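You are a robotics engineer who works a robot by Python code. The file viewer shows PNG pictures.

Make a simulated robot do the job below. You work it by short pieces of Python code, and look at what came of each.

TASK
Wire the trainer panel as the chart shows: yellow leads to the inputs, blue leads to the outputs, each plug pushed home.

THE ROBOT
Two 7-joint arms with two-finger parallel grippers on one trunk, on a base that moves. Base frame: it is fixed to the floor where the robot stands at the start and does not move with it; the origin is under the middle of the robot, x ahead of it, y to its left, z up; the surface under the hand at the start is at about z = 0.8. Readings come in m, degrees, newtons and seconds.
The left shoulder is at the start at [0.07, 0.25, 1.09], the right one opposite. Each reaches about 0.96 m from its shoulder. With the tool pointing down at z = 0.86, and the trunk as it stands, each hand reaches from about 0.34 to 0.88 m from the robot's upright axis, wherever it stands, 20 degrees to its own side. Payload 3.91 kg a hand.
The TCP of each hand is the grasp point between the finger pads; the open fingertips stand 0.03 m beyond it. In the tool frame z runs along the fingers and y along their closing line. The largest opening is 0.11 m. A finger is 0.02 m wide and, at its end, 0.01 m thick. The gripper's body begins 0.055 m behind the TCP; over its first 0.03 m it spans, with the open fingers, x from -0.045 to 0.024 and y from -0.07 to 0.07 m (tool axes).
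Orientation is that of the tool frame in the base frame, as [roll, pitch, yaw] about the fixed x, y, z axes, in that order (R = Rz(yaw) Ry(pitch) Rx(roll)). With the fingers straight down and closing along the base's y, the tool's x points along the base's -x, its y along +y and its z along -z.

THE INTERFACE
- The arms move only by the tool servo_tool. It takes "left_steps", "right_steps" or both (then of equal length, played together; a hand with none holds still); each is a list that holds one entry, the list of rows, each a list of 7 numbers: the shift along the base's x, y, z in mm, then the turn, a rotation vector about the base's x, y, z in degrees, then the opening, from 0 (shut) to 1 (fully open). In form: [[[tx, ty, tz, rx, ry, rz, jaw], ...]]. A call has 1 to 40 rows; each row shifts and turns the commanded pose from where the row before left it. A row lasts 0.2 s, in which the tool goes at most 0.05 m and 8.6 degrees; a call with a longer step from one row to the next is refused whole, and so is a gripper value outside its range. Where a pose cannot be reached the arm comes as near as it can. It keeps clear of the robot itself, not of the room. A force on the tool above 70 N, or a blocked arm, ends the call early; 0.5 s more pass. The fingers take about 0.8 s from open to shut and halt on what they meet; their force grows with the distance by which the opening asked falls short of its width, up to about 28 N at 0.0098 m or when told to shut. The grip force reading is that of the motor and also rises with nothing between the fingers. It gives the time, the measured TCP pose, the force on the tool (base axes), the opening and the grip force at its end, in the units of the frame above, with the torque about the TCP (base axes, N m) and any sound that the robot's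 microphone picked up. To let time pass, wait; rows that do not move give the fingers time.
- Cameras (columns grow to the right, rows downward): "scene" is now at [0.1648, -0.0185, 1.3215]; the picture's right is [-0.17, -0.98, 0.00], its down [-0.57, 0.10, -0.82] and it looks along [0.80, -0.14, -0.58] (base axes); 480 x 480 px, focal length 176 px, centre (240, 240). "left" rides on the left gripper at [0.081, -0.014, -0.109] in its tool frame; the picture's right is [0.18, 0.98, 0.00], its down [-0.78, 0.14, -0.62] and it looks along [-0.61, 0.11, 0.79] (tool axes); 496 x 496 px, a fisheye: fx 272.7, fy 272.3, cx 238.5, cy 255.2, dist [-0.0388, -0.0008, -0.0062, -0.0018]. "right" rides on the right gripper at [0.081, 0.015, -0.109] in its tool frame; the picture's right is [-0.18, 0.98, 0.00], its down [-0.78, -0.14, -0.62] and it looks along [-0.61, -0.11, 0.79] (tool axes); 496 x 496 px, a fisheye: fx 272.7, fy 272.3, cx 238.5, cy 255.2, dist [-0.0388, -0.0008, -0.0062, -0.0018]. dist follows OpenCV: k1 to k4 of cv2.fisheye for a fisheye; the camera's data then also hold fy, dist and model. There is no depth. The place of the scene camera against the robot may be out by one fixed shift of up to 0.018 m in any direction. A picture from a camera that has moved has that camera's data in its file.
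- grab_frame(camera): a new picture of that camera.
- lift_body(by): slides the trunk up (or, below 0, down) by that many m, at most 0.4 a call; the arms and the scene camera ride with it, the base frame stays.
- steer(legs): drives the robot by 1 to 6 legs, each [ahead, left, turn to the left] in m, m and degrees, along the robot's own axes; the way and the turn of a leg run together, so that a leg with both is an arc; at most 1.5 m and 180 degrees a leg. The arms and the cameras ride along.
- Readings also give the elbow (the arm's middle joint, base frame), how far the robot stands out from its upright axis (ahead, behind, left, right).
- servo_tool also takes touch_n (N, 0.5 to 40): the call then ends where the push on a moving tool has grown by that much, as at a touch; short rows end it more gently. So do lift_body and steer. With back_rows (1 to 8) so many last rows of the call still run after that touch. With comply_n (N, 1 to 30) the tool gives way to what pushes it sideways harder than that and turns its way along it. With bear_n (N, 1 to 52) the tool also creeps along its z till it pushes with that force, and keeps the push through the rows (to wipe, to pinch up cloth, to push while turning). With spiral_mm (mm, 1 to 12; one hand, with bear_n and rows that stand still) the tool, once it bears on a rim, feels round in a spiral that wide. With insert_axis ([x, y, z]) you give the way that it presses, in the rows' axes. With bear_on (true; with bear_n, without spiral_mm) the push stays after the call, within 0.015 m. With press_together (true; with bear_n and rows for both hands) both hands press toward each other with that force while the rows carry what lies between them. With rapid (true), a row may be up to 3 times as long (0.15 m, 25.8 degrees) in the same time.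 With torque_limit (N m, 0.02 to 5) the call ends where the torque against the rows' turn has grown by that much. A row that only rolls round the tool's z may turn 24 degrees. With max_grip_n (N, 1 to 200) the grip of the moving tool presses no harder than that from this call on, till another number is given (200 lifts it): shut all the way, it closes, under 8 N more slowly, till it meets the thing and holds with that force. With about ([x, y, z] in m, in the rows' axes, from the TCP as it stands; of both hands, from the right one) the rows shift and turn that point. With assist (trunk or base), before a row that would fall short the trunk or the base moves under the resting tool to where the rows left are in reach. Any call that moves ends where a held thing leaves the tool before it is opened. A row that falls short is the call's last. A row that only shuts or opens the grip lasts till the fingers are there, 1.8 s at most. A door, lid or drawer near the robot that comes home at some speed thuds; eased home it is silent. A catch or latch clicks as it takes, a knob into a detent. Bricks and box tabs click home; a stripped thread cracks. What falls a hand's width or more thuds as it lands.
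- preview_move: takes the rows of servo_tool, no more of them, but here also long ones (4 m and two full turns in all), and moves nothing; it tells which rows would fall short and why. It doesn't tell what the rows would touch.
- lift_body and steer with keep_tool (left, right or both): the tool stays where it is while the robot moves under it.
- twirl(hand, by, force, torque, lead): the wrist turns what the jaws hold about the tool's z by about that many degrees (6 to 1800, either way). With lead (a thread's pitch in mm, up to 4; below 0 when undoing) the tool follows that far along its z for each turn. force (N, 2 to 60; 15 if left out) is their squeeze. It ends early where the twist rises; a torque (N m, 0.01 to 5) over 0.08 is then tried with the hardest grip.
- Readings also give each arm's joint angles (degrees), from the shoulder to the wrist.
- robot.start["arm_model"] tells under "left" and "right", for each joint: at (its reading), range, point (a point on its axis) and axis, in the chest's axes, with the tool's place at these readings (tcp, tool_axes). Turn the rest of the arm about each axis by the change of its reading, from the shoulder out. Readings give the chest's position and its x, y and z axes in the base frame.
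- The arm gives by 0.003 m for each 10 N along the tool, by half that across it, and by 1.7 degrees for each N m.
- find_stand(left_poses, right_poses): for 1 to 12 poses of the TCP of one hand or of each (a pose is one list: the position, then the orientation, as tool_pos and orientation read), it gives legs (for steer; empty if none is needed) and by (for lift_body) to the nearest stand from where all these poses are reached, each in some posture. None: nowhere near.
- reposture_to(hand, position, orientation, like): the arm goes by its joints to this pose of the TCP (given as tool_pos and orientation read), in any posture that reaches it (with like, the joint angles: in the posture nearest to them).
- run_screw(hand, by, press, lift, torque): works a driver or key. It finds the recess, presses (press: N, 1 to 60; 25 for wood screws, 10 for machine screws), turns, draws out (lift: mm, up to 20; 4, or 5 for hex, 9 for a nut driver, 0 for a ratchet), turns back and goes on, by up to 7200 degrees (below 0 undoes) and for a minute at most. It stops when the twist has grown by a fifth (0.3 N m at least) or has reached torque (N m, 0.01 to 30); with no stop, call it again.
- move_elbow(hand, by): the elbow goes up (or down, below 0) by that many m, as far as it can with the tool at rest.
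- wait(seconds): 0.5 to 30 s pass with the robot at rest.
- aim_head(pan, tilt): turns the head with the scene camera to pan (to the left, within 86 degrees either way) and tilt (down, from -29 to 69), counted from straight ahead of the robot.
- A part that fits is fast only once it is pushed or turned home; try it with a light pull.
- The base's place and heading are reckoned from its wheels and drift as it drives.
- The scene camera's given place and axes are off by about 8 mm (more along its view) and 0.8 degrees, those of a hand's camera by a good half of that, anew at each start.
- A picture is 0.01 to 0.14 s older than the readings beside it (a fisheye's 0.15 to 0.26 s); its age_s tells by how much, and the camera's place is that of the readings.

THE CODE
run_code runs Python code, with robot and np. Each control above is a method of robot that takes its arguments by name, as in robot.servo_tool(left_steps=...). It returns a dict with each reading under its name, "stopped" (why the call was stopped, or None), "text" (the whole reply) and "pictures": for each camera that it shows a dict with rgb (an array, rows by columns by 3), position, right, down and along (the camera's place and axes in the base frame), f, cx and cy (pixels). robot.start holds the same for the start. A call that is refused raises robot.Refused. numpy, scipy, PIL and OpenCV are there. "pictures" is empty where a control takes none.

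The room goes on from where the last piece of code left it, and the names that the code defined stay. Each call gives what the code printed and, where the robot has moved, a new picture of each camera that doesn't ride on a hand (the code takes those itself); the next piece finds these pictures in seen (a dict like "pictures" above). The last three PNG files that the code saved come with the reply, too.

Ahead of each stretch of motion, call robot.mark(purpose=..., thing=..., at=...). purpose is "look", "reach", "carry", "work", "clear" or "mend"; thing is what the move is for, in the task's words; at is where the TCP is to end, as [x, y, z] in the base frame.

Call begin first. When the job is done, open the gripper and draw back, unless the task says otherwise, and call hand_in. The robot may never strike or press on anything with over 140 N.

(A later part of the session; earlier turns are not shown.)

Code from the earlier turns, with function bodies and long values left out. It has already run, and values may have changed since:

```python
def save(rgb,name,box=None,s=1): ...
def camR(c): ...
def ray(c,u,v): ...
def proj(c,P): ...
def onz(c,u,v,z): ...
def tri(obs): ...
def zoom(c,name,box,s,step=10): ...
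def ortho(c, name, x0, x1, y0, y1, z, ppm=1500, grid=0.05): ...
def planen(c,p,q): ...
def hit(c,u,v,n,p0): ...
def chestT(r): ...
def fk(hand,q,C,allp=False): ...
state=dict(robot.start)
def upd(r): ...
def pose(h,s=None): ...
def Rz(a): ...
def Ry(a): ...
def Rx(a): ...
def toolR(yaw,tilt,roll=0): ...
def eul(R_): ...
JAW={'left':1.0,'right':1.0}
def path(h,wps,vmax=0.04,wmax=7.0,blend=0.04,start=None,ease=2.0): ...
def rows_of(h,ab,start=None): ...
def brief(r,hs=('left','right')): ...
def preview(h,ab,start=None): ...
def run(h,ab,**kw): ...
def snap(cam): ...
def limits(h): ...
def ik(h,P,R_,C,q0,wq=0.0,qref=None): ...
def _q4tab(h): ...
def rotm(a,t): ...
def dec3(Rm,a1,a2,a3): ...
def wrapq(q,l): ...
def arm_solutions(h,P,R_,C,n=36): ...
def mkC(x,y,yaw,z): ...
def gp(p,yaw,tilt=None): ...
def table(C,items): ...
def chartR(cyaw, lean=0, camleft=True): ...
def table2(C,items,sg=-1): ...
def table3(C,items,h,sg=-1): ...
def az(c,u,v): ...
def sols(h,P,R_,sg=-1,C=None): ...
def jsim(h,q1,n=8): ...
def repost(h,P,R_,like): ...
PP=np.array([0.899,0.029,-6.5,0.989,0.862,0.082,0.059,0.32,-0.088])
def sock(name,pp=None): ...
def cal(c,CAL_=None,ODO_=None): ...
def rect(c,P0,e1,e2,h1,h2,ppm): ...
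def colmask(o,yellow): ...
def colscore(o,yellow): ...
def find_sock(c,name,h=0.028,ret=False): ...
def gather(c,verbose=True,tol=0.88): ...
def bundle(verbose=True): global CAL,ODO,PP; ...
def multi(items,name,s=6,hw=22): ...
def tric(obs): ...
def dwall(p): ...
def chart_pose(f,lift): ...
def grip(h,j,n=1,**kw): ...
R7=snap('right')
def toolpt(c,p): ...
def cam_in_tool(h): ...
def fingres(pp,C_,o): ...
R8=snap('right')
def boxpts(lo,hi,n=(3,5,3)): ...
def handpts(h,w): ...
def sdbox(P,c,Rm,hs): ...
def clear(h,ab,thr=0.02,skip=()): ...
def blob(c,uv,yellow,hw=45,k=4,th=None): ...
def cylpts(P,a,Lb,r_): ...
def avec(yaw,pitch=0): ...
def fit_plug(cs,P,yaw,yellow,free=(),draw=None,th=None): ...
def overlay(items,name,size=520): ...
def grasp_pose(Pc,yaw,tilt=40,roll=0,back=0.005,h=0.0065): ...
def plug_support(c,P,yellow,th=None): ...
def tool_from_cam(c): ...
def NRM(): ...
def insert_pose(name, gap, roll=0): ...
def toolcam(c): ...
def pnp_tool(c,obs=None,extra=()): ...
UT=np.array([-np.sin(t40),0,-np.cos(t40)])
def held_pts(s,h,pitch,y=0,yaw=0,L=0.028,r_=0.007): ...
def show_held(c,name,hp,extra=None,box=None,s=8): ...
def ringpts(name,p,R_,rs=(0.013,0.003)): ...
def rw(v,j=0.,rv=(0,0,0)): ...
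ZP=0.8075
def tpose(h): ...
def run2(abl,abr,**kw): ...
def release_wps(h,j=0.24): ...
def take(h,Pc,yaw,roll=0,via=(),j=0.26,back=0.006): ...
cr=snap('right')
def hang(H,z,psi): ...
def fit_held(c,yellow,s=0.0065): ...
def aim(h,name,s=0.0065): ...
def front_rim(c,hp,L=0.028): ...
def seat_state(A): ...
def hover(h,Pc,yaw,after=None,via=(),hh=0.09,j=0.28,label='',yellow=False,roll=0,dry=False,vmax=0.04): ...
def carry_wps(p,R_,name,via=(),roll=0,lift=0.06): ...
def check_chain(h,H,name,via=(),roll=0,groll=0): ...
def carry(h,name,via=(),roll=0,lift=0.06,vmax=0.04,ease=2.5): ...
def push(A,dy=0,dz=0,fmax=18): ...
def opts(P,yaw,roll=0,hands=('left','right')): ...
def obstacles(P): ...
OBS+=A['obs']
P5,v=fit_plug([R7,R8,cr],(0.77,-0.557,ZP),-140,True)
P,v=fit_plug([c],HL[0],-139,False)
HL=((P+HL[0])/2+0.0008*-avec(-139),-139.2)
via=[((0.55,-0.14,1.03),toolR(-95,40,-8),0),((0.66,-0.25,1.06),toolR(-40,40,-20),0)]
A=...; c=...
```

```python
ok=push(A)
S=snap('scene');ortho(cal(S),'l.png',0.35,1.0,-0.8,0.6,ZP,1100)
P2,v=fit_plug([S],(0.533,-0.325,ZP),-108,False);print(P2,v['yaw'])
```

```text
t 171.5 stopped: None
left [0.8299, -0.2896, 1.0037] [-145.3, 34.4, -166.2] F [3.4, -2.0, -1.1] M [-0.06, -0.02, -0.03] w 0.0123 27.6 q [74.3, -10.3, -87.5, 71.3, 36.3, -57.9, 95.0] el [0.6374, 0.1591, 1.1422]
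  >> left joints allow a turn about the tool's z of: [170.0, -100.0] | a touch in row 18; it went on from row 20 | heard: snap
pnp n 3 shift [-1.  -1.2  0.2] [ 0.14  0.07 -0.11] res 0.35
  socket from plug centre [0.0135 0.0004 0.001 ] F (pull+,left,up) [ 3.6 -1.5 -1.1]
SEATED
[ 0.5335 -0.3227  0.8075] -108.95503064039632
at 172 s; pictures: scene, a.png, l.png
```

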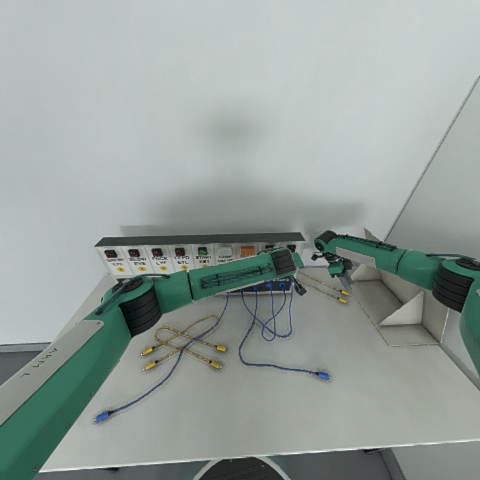

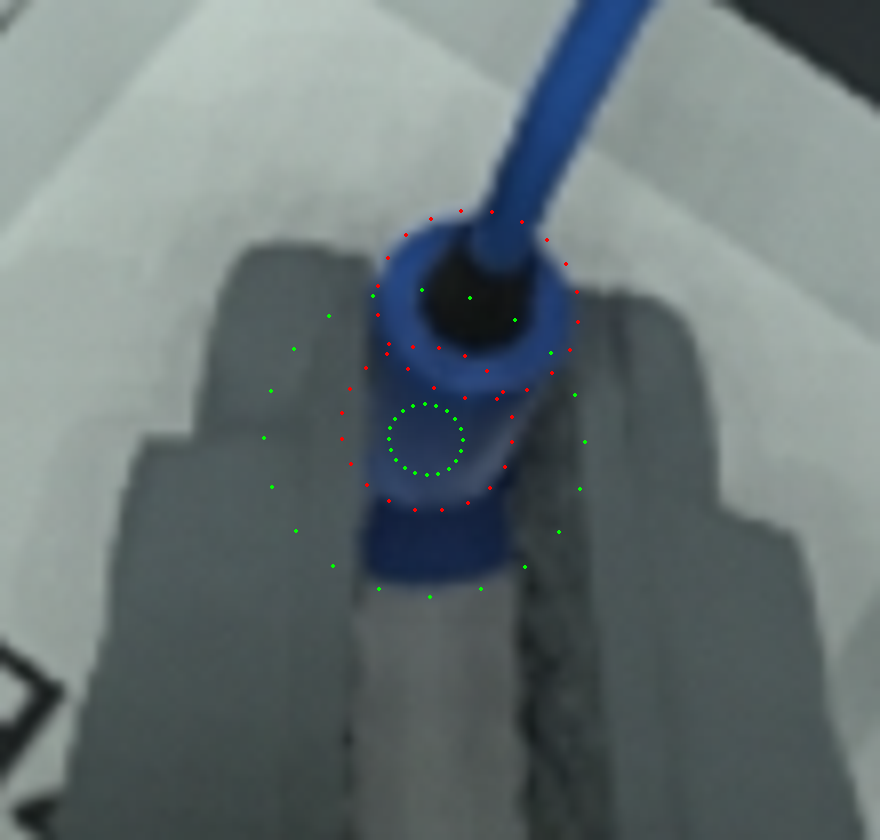

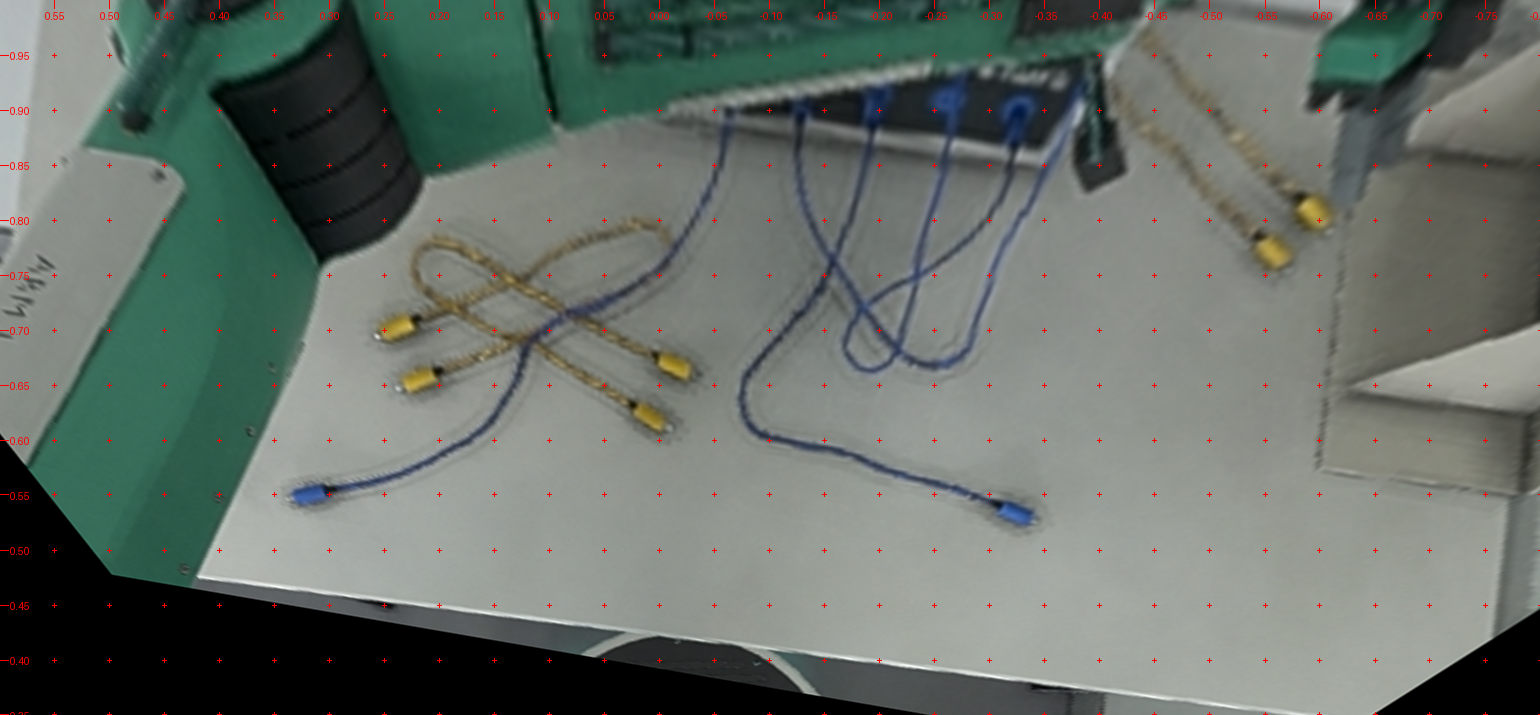

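```python
def release_wps(h,j=0.24):
    p,R_=pose(h);up=R_@UT;return [(p-NRM()*0.025+up*0.035,R_,j),(p-NRM()*0.085+up*0.05+[0,0,0.02],R_,j)]
H=hover('left',P2,-109,after='BUZZ',via=[((0.60,-0.28,1.04),toolR(-65,40,-10),0.28)],label='blue lead from OUT 3, free plug (for GRIP VALVE)')
```

```text
clearance(<0.02): {} rows 18
every row is in reach
t 172.3 stopped: None
left [0.8296, -0.2904, 1.0048] [-145.4, 34.4, -166.2] F [-1.2, -0.3, -0.5] M [-0.02, 0.01, 0.01] w 0.0263 0.0 q [74.3, -10.4, -87.5, 71.3, 36.4, -58.1, 94.9] el [0.632, 0.1611, 1.1423]
  >> left joints allow a turn about the tool's z of: [170.0, -100.0]
t 176.7 stopped: None
left [0.5385, -0.3051, 0.9203] [179.8, 40.5, 70.9] F [0.1, 1.4, 0.6] M [-0.03, 0.01, 0.03] w 0.0316 0.1 q [79.4, -10.2, -108.1, 91.3, 83.4, -34.0, -7.5] el [0.6434, 0.1625, 1.1705]
  >> left joints allow a turn about the tool's z of: [160.0, -200.0]
plug [ 0.5329 -0.3209  0.8075] -112.9 rms 1.02
at 177 s; pictures: scene, l.png, a.png
```

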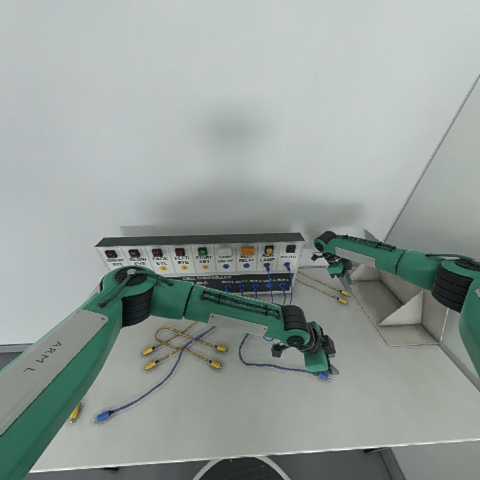

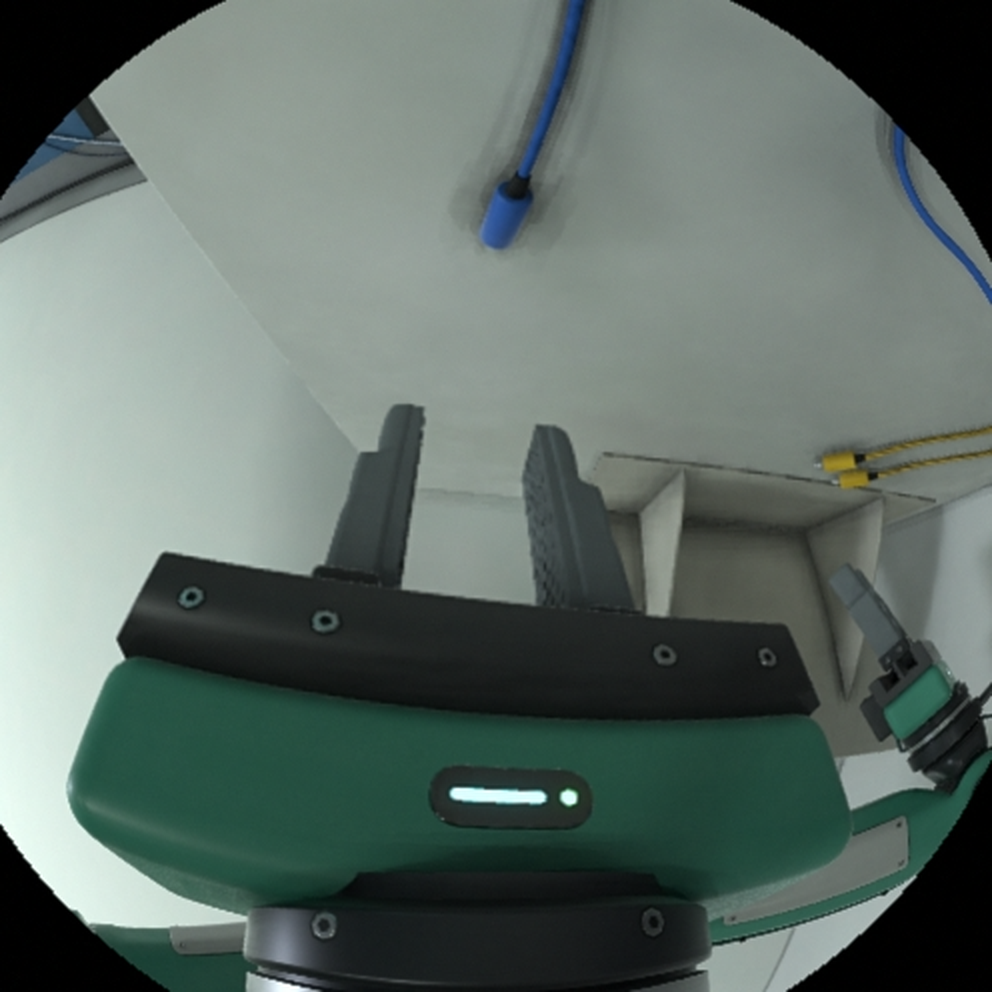

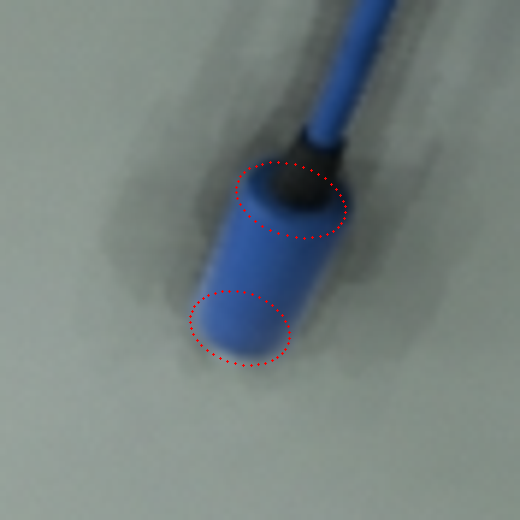

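```python
def avg_fit(h,H,yellow,n=3):
    o=[fit_plug([snap(h)],H[0],H[1],yellow) for _ in range(n)]
    P=np.mean([x[0] for x in o],0);y=np.mean([x[1]['yaw'] for x in o]);print('avg',P,round(y,1),np.std([x[0] for x in o],0));return P,y
H=avg_fit('left',H,False)
via=[((0.60,-0.20,0.98),toolR(-70,40),0)]
if check_chain('left',H,'GRIP',via):
    c=take('left',*H)
    if c is not None and 0.011<state['left_gripper_width']<0.0145: A=carry('left','GRIP',via)
```

```text
avg [ 0.5329 -0.3209  0.8075] -113.0 [0. 0. 0.]
every row is in reach
t 180.7 stopped: None
left [0.5403, -0.3028, 0.8311] [-179.5, 40.0, 67.4] F [-0.1, -0.2, -0.6] M [-0.03, 0.0, 0.01] w 0.0124 28.3 q [70.6, -11.3, -112.4, 81.9, 88.8, -31.8, -23.9] el [0.6251, 0.1563, 1.1118]
  >> left joints allow a turn about the tool's z of: [140.0, -210.0] | a touch in row 5; it went on from row 7
corner [ 0.5359 -0.3136  0.8015] plug centre in (along,left,up) of corner [0.0079 0.     0.006 ]
clearance(<0.015): {} rows 19
every row is in reach
t 185.2 stopped: None
left [0.8228, -0.0541, 1.0069] [179.4, 39.7, 171.9] F [0.9, -0.6, -0.2] M [-0.01, -0.02, -0.03] w 0.0123 27.8 q [81.1, 14.1, -93.4, 99.0, 40.8, -79.3, 82.8] el [0.6488, 0.3286, 1.1825]
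  >> left joints allow a turn about the tool's z of: [290.0, -140.0]
pnp n 11 shift [-5.5 -0.6  1.3] [ 0.05  0.09 -0.23] res 0.59
held: score 42 h 0.0059 y 0.0001
GRIP socket from pin tip (along,left,up) [ 0.0293  0.0021 -0.0002] axis [ 0.9999 -0.0088 -0.0079] ['SLOW', 'PACK', 'FEED', 'START', 'BELT', 'IN2', 'IN3', 'IN4', 'IN5', 'IN6', 'OUT4']
at 185 s; pictures: scene, a.png, l.png
```

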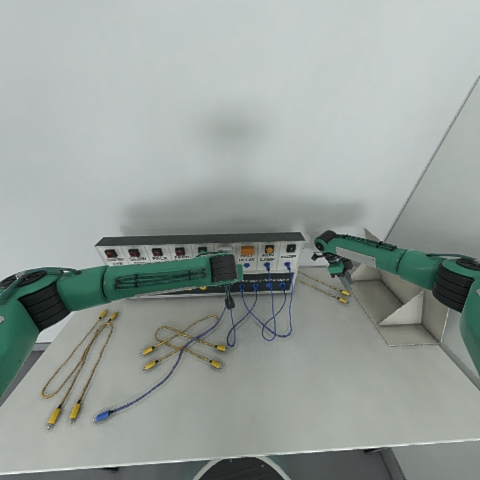

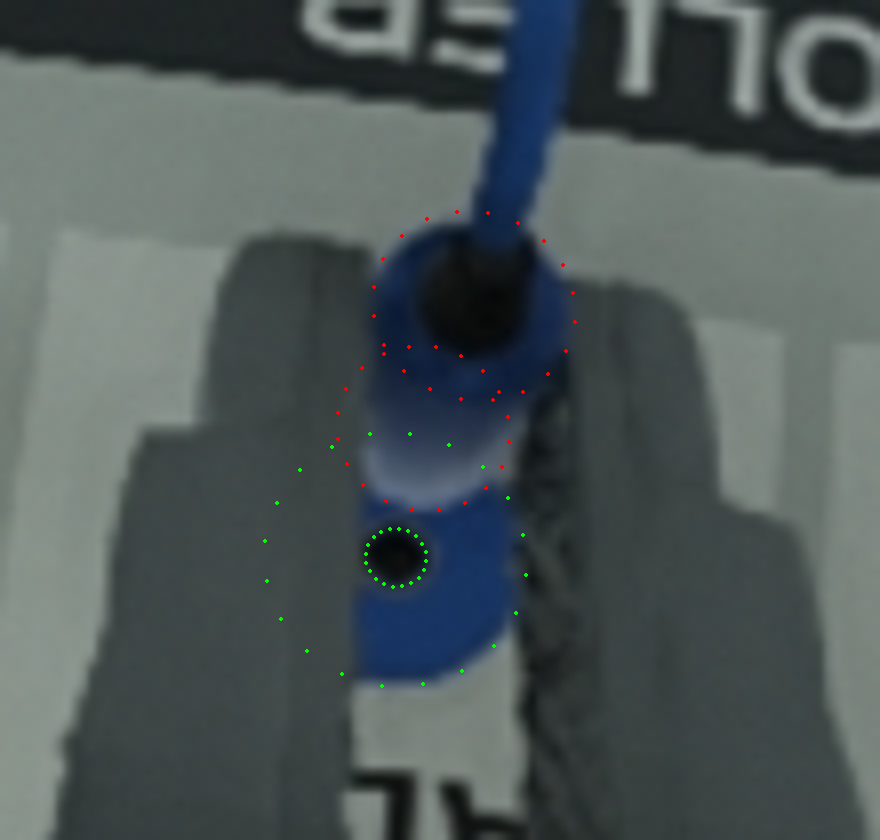

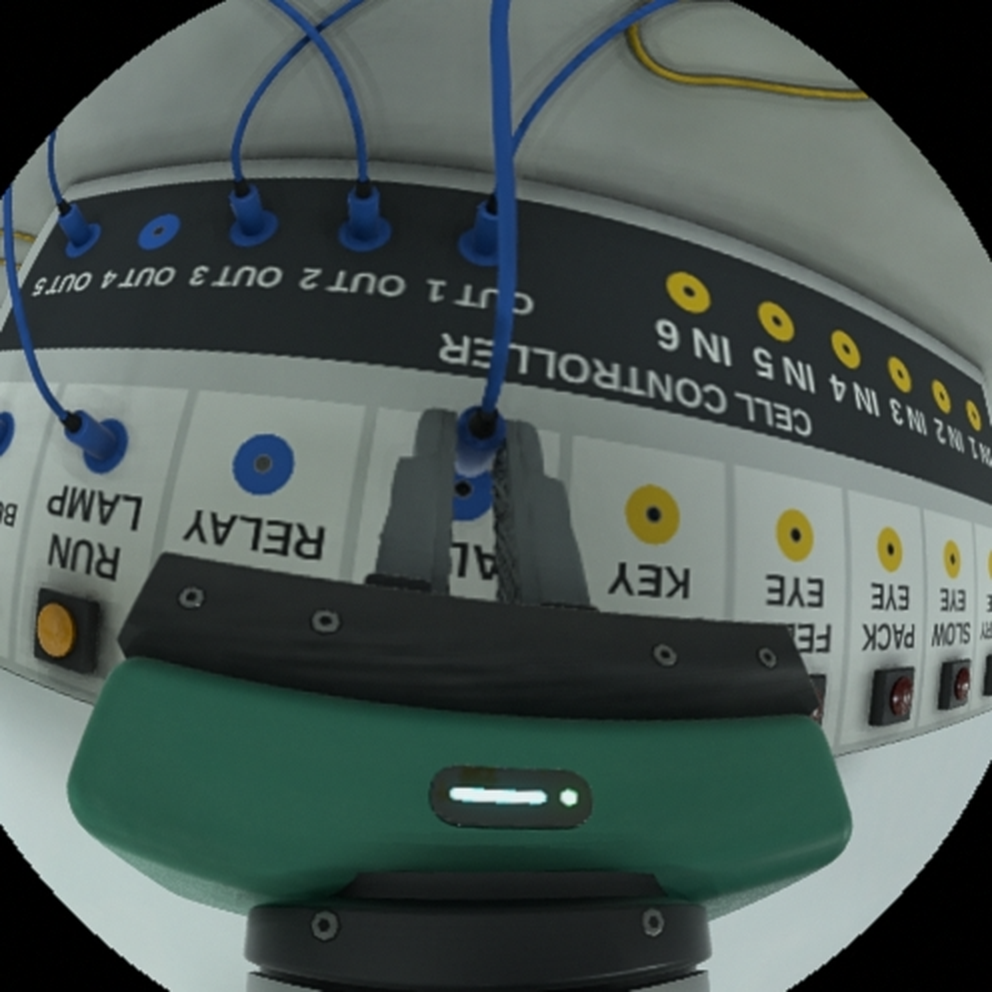

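```python
print(A['c']['age_s'])
A=aim('left','GRIP');print(A['c']['age_s'])
```

```text
0.211
pnp n 11 shift [-5.5 -0.5  1.3] [ 0.05  0.09 -0.23] res 0.58
held: score 43 h 0.0060 y 0.0001
GRIP socket from pin tip (along,left,up) [ 0.0293  0.0021 -0.0003] axis [ 0.9999 -0.0089 -0.008 ] ['SLOW', 'PACK', 'FEED', 'START', 'BELT', 'IN2', 'IN3', 'IN4', 'IN5', 'IN6', 'OUT4']
0.211
at 185 s; pictures: a.png, l.png
```

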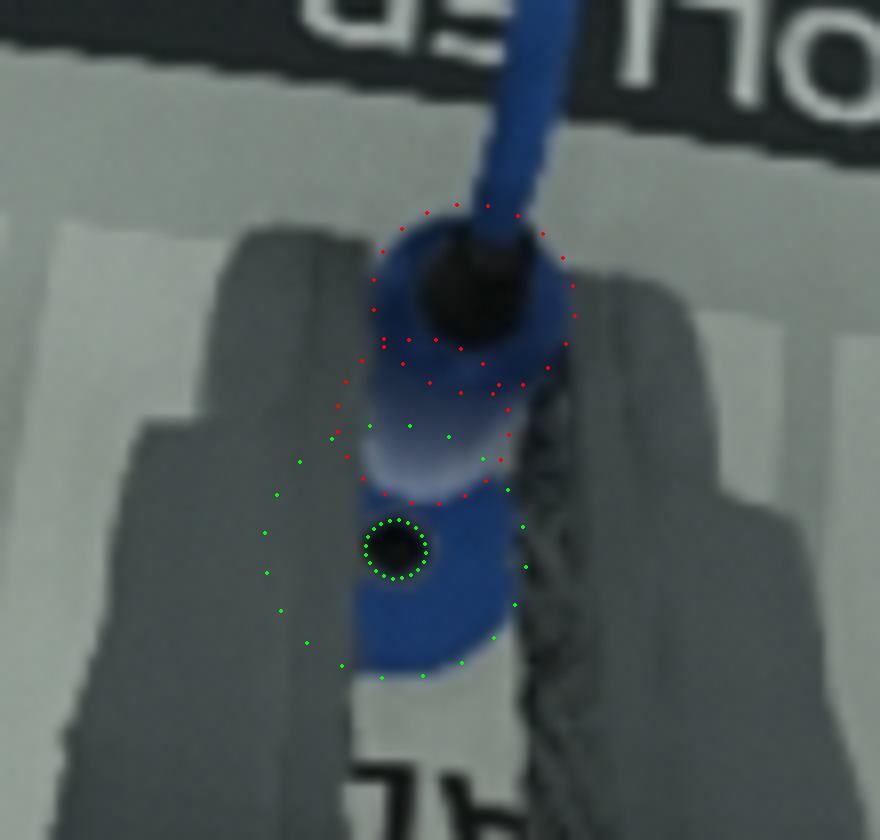

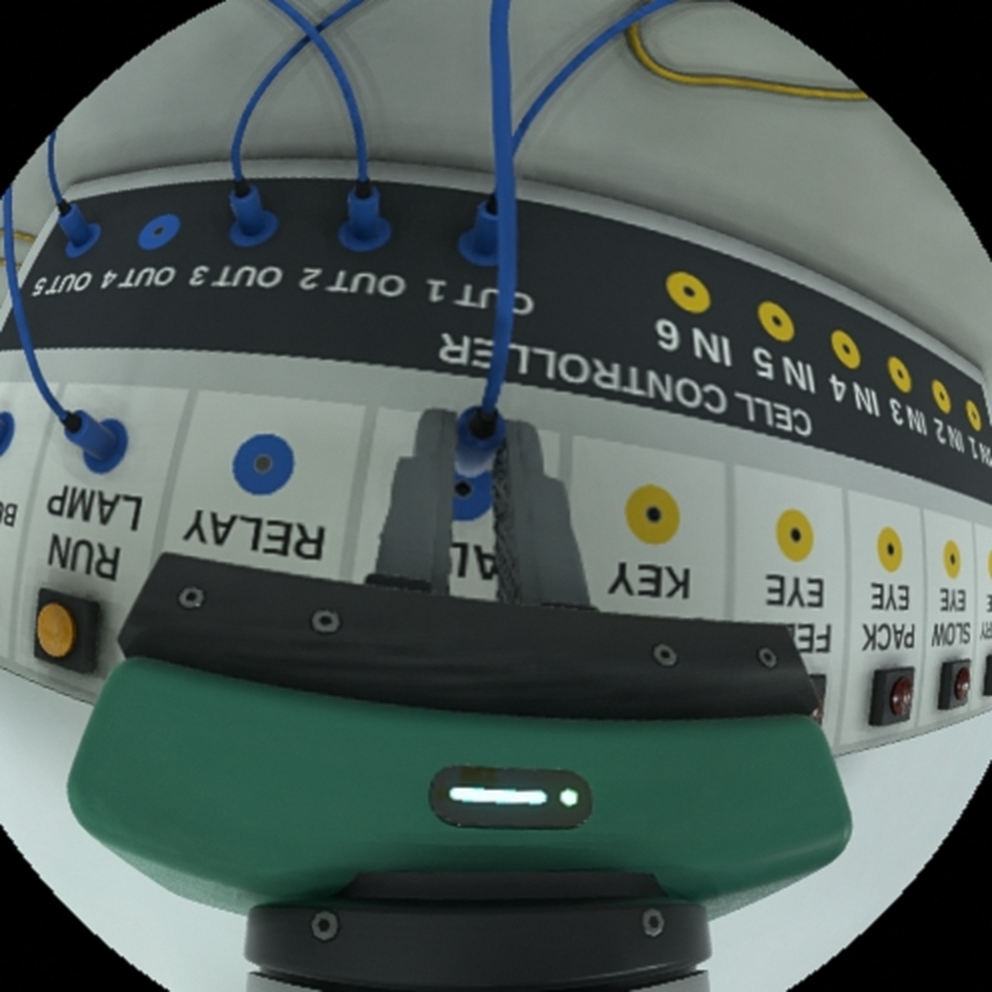

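```python
def run2(abl,abr,hold=1,**kw):
    rl=rows_of('left',abl,tpose('left')) if abl else [];rr=rows_of('right',abr,tpose('right')) if abr else []
    n=max(len(rl),len(rr))+hold;a={}
    if rl: a['left_steps']=rl+[[0,0,0,0,0,0,rl[-1][6]]]*(n-len(rl));JAW['left']=rl[-1][6]
    if rr: a['right_steps']=rr+[[0,0,0,0,0,0,rr[-1][6]]]*(n-len(rr));JAW['right']=rr[-1][6]
    for i in range(0,n,40):
        r=upd(robot.servo_tool(**{k:[v[i:i+40]] for k,v in a.items()},**kw))
        if r['stopped']: break
    brief(r,[h for h,x in(('left',rl),('right',rr)) if x]);return r
upd(robot.wait(seconds=0.5));A=aim('left','GRIP')
```

```text
pnp n 10 shift [-0.5 -1.3  0.4] [ 0.06  0.07 -0.32] res 0.55
held: score 42 h 0.0060 y 0.0001
GRIP socket from pin tip (along,left,up) [0.0246 0.0022 0.0006] axis [ 0.9999 -0.0108 -0.0068] ['SLOW', 'PACK', 'FEED', 'START', 'BELT', 'IN3', 'IN4', 'IN5', 'IN6', 'OUT4']
at 186 s; pictures: scene, a.png, l.png
```

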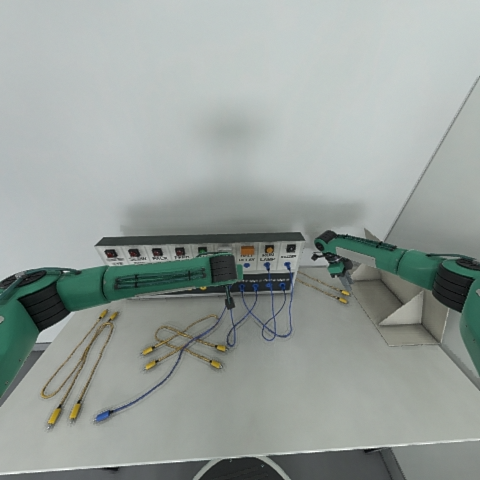

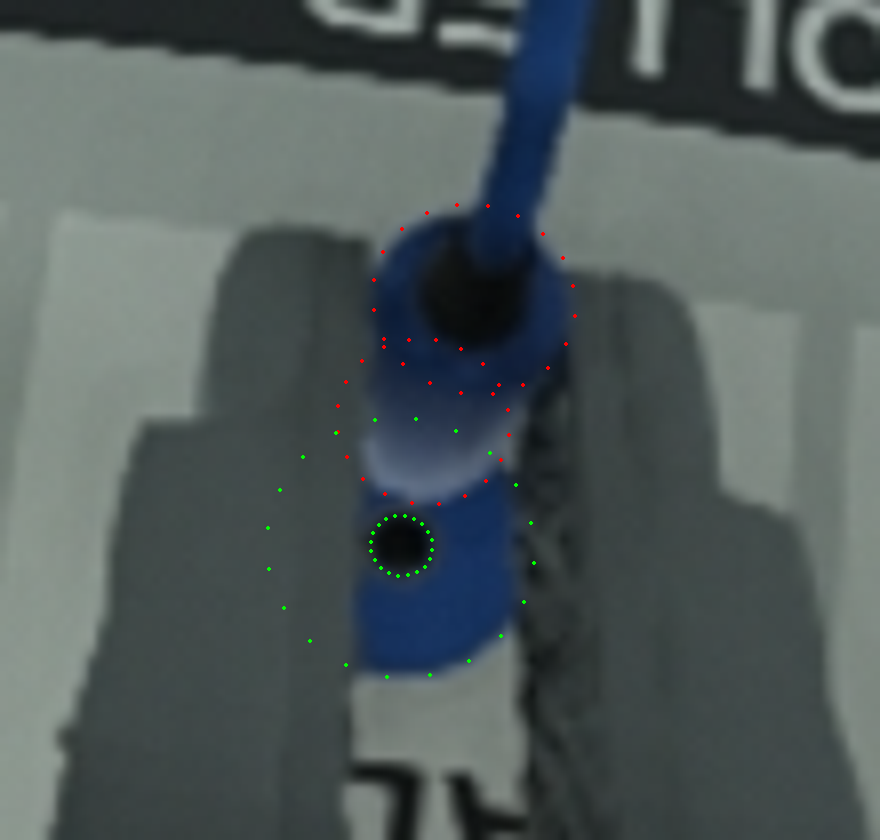

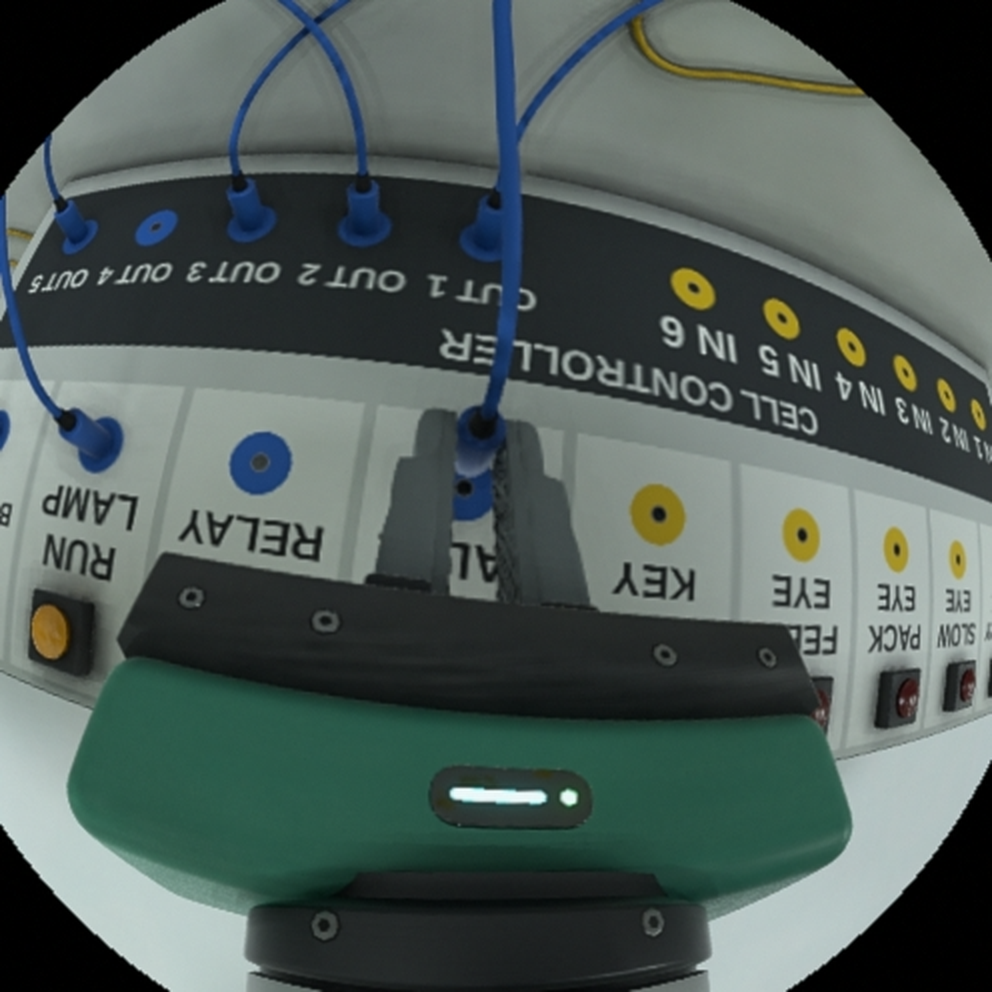

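```python
ok=push(A,dz=-0.0003);OBS+=A['obs']
S=snap('scene');ortho(cal(S),'l.png',0.35,1.0,-0.8,0.6,ZP,1100)
P1,v=fit_plug([S],(0.5505,0.3185,ZP),97,False);print(P1,v['yaw'])
opts(P1,v['yaw'])
for P,yw in(((0.66,0.22,ZP),110),((0.70,0.24,ZP),110),((0.575,0.40,ZP),180),((0.885,0.455,ZP),-8),((0.666,-0.014,ZP),-117)): opts(P,yw,hands=('left',))
for n in('IN1','IN2','IN3','IN4'): opts(sock(n)-NRM()*0.014,PP[2],hands=('left',))
```

```text
t 190.3 stopped: None
left [0.8575, -0.057, 1.0074] [179.4, 39.9, 172.0] F [1.7, 0.7, 0.1] M [0.05, 0.01, 0.08] w 0.0123 28.5 q [81.2, 12.8, -92.7, 92.7, 41.6, -76.0, 79.1] el [0.6509, 0.3211, 1.1862]
  >> left joints allow a turn about the tool's z of: [280.0, -140.0] | a touch in row 17; it went on from row 21 | heard: snap
pnp n 9 shift [-0.1 -1.5 -0.3] [ 0.06  0.14 -0.37] res 0.69
  socket from plug centre [ 0.0151  0.     -0.    ] F (pull+,left,up) [1.6 0.9 0.1]
SEATED
[0.5507 0.3186 0.8075] 97.2052559104885
[0.551 0.319 0.808] 97.2052559104885
    l-1 m5 [  87   34 -138  121   68  -89 -167] el[0.6  0.46 1.22]
    l+1 m17 [  80   39 -128  121 -117   98   10] el[0.57 0.49 1.18]
    r-1 m17 [ 47  -6 -89  85  53 -52  -9] el[ 0.56 -0.19  0.98]
    r+1 m13 [  28  -10  -69   85 -140   67  154] el[ 0.45 -0.17  0.91]
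[0.66  0.22  0.808] 110
    l-1 m0 [  90   17 -134   96   92  -86 -172] el[0.65 0.35 1.23]
    l+1 m21 [  84   21 -125   96  -95   93    8] el[0.64 0.38 1.2 ]
[0.7   0.24  0.808] 110
    l+1 m19 [  83   23 -122   90  -97   95    1] el[0.63 0.39 1.19]
[0.575 0.4   0.808] 180
    l-1 m24 [  77   59 -115   95  103  -88 -147] el[0.47 0.58 1.19]
    l+1 m27 [  77   59 -115   95  -77   88   33] el[0.47 0.58 1.19]
[0.885 0.455 0.808] -8
    l-1 m60 [ 55  62 -82  84  54 -28  31] el[0.43 0.59 1.13]
    l+1 m32 [  69   62 -102   84 -127   23 -139] el[0.45 0.59 1.17]
[ 0.666 -0.014  0.808] -117
    l-1 m50 [ 53  29 -81  93  94 -61 -66] el[0.55 0.43 1.04]
    l+1 m50 [ 53  29 -81  93 -86  61 114] el[0.55 0.43 1.04]
[0.93  0.343 0.858] -7.478796708325203
    l-1 m56 [ 36  43 -40  87  39 -56  22] el[0.45 0.51 1.01]
    l+1 m31 [  73   52  -98   87 -133   37 -129] el[0.51 0.55 1.17]
[0.922 0.284 0.858] -7.478796708325203
    l-1 m53 [ 39  41 -47  91  34 -59  32] el[0.47 0.5  1.01]
    l+1 m25 [  76   48 -103   91 -139   40 -117] el[0.54 0.53 1.18]
[0.914 0.224 0.858] -7.478796708325203
    l-1 m51 [ 43  38 -55  93  30 -61  41] el[0.49 0.48 1.02]
    l+1 m21 [  79   42 -107   93 -143   44 -108] el[0.56 0.5  1.18]
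[0.906 0.165 0.858] -7.478796708325203
    l-1 m50 [ 47  34 -61  94  26 -64  48] el[0.52 0.46 1.02]
    l+1 m20 [  88   33 -122   94 -144   44  -92] el[0.61 0.45 1.23]
at 190 s; pictures: scene, a.png, l.png
```

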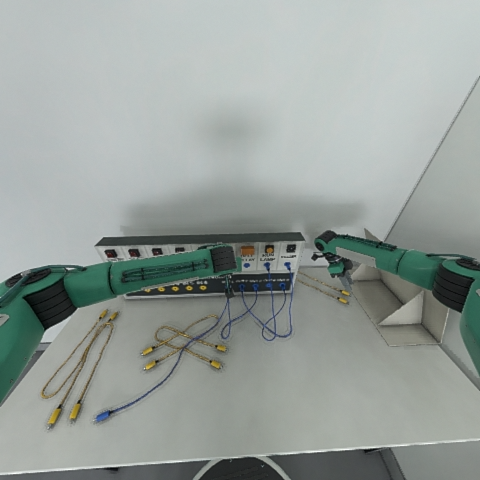

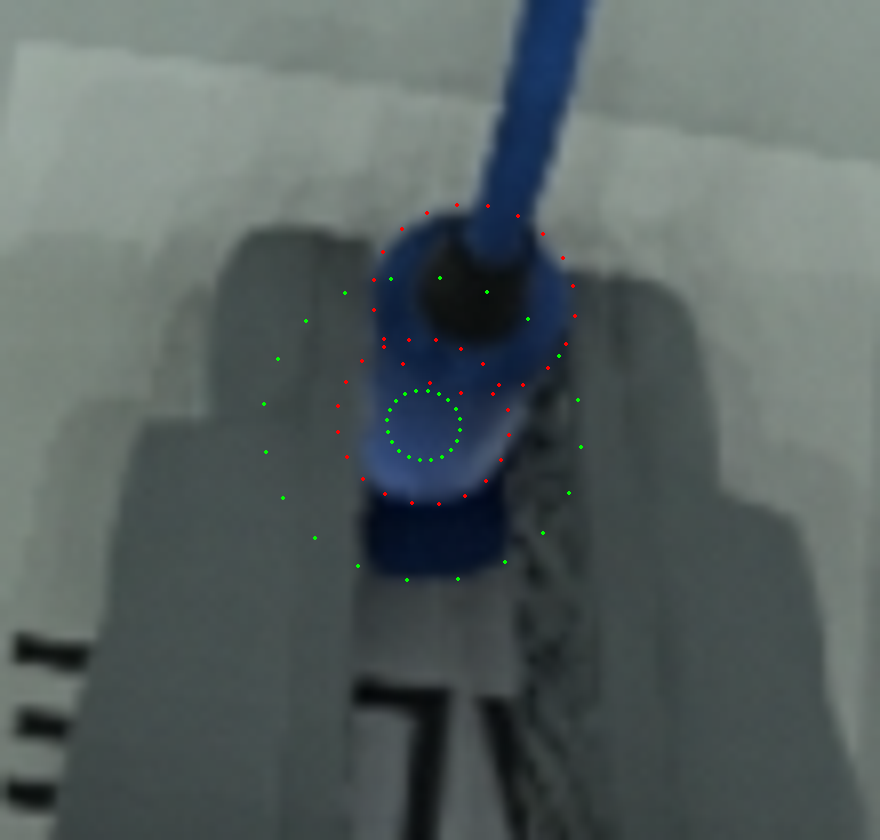

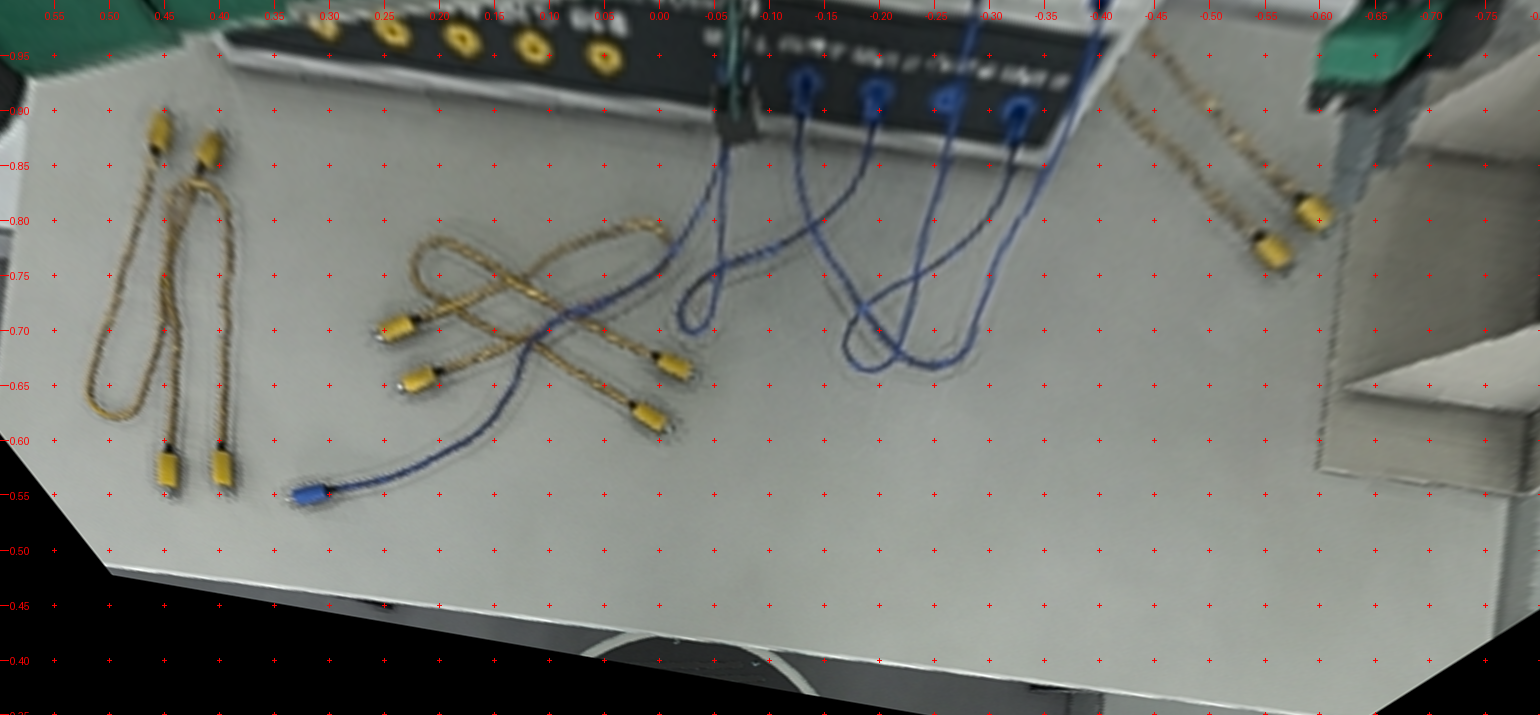

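```python
p,R_=pose('left')
wps=release_wps('left')[:1]+[(p-NRM()*0.11+[0,0.03,0.08],R_,0.28)]
robot.mark(purpose='clear',thing='plug in GRIP VALVE',at=[float(x) for x in wps[-1][0]])
grip('left',0.24);run2(path('left',wps),None,hold=0)
Pg,Rg=grasp_pose(P1,97.2,40,back=0.006);Ph=Pg+[0,0,0.12]
s=sols('left',Ph,Rg,+1)
for x in s[:4]: print(round(x[0]),x[1].round(0),x[2].round(2))
jsim('left',s[0][1],10)
```

```text
t 190.9 stopped: None
left [0.8569, -0.0569, 1.0066] [179.7, 39.9, 172.2] F [0.0, 1.0, 0.5] M [0.01, -0.04, 0.01] w 0.0262 0.1 q [81.1, 12.8, -92.6, 92.9, 41.6, -76.0, 79.3] el [0.6493, 0.3222, 1.1843]
  >> left joints allow a turn about the tool's z of: [280.0, -140.0]
t 192.5 stopped: None
left [0.7481, -0.0116, 1.0892] [179.7, 39.9, 172.1] F [-0.1, 0.8, 0.0] M [0.02, 0.0, 0.01] w 0.0305 0.1 q [86.9, 20.8, -88.3, 117.0, 47.5, -90.5, 87.4] el [0.6421, 0.3746, 1.2251]
  >> left joints allow a turn about the tool's z of: [300.0, -150.0]
11 [  98.   42. -128.  133. -102.  101.    9.] [0.57 0.5  1.28]
9 [ 106.   36. -138.  133.  -99.   92.   11.] [0.58 0.47 1.32]
4 [  87.   47. -116.  133. -106.  111.    7.] [0.55 0.53 1.22]
1 [ 112.   29. -146.  133.  -96.   83.   12.] [0.6  0.43 1.37]
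  tip [ 0.76 -0.02  1.07] wrist [0.62 0.   1.24] el [0.64 0.37 1.23]
  tip [ 0.78 -0.07  1.09] wrist [0.62 0.02 1.22] el [0.64 0.39 1.23]
  tip [ 0.77 -0.11  1.12] wrist [0.62 0.03 1.2 ] el [0.63 0.4  1.24]
  tip [ 0.72 -0.14  1.14] wrist [0.62 0.05 1.18] el [0.63 0.41 1.24]
  tip [ 0.65 -0.15  1.13] wrist [0.61 0.07 1.17] el [0.62 0.43 1.25]
  tip [ 0.57 -0.12  1.09] wrist [0.61 0.08 1.15] el [0.61 0.44 1.25]
  tip [ 0.51 -0.07  1.03] wrist [0.6  0.1  1.14] el [0.6  0.45 1.26]
  tip [0.48 0.02 0.97] wrist [0.6  0.12 1.13] el [0.6  0.47 1.26]
  tip [0.48 0.12 0.92] wrist [0.59 0.14 1.12] el [0.59 0.48 1.27]
  tip [0.51 0.23 0.91] wrist [0.58 0.16 1.11] el [0.58 0.49 1.27]
  tip [0.55 0.32 0.93] wrist [0.57 0.18 1.1 ] el [0.57 0.5  1.28]
at 193 s; pictures: scene
```

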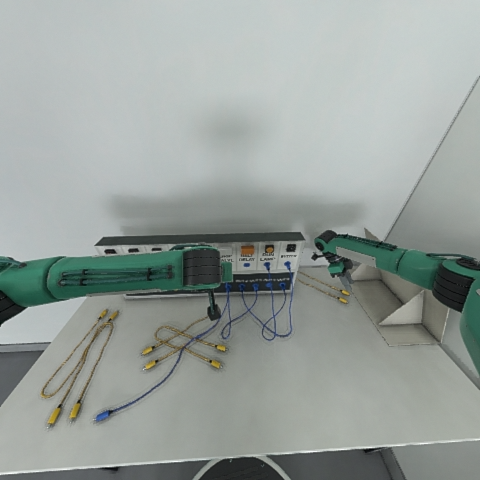

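```python
robot.mark(purpose='reach',thing='blue lead from OUT 1, free plug (for BELT RELAY)',at=[float(x) for x in Pg])
Ph=Pg+[0,0,0.10]
r=repost('left',Ph,Rg,sols('left',Ph,Rg,+1)[0][1])
c=snap('left');save(c['rgb'],'l.png',None,2)
P,v=fit_plug([c],P1,97,False,(),'a.png');print(P,v['yaw'],v['rms']);H=(P,v['yaw'])
```

```text
t 198.0 stopped: None
left [0.5527, 0.3014, 0.9297] [-179.9, 40.0, -82.7] F [0.3, 0.3, 0.2] M [-0.03, 0.02, -0.03] w 0.0305 0.1 q [93.3, 41.9, -126.8, 131.4, -105.5, 102.4, 10.4] el [0.5637, 0.5062, 1.2524]
[0.5532 0.3192 0.8075] 102.0459415218538 0.6980865980150149
at 198 s; pictures: scene, l.png, a.png
```

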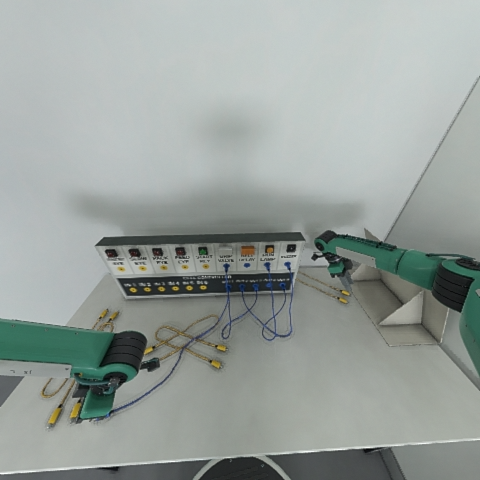

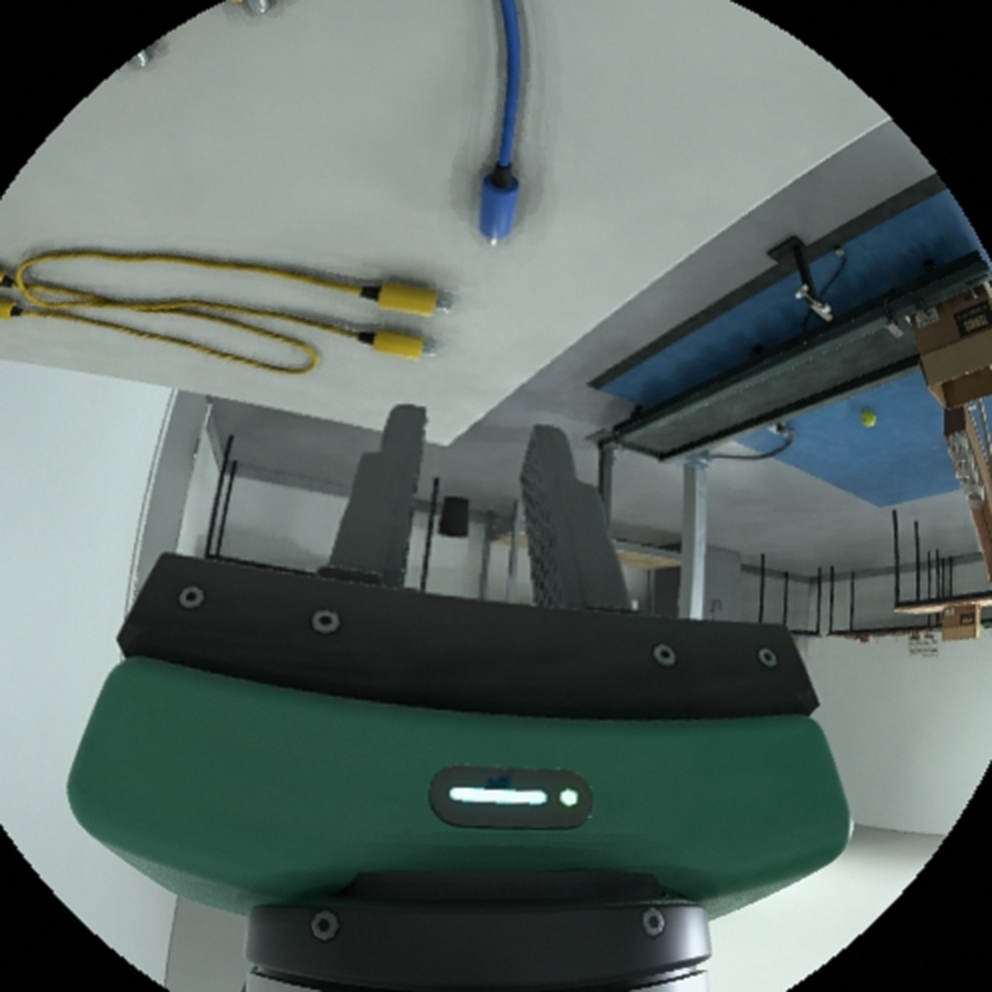

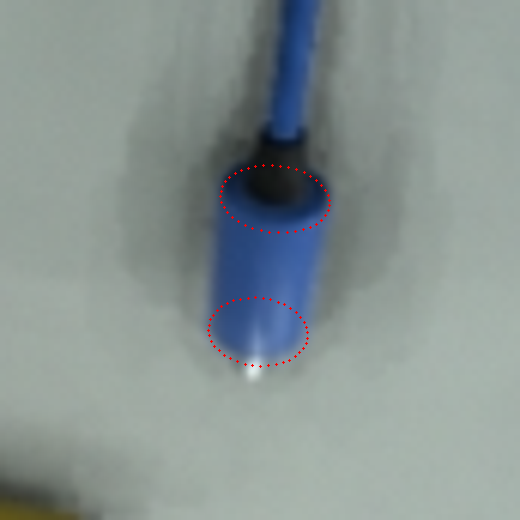

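```python
H=(P-0.0008*avec(101),101.)
via=[((0.62,0.17,0.99),toolR(65,40),0),((0.69,-0.05,1.07),toolR(15,40),0)]
if check_chain('left',H,'BELT',via):
    c=take('left',*H)
    if c is not None and 0.011<state['left_gripper_width']<0.0145: A=carry('left','BELT',via,lift=0.045)
```

```text
every row is in reach
t 202.3 stopped: None
left [0.5562, 0.3008, 0.8296] [179.7, 40.1, -79.3] F [0.3, 0.1, 0.6] M [0.04, 0.0, -0.01] w 0.0127 27.5 q [81.9, 37.6, -130.0, 119.5, -112.6, 95.2, 12.4] el [0.5802, 0.4845, 1.1909]
  >> left joints allow a turn about the tool's z of: [190.0, -170.0] | a touch in row 6; it went on from row 7
corner [0.5542 0.3124 0.8001] plug centre in (along,left,up) of corner [ 0.006  -0.0003  0.0074]
clearance(<0.015): {} rows 19
every row is in reach
t 207.5 stopped: None
left [0.8138, -0.1336, 1.0072] [-179.9, 40.1, 172.8] F [-0.3, -0.1, -0.4] M [0.02, -0.01, 0.0] w 0.0127 27.7 q [100.1, -1.9, -115.1, 90.8, -124.0, 65.1, -79.6] el [0.653, 0.2194, 1.3112]
  >> left joints allow a turn about the tool's z of: [100.0, -290.0]
pnp n 8 shift [-0.3 -2.3  0.6] [ 0.01  0.09 -0.3 ] res 0.87
held: score 46 h 0.0063 y -0.0001
BELT socket from pin tip (along,left,up) [ 0.0226  0.0016 -0.001 ] axis [ 1.     -0.0033 -0.0017] ['PACK', 'FEED', 'START', 'RUN', 'IN4', 'IN5', 'IN6', 'OUT4']
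at 208 s; pictures: scene, a.png, l.png
```

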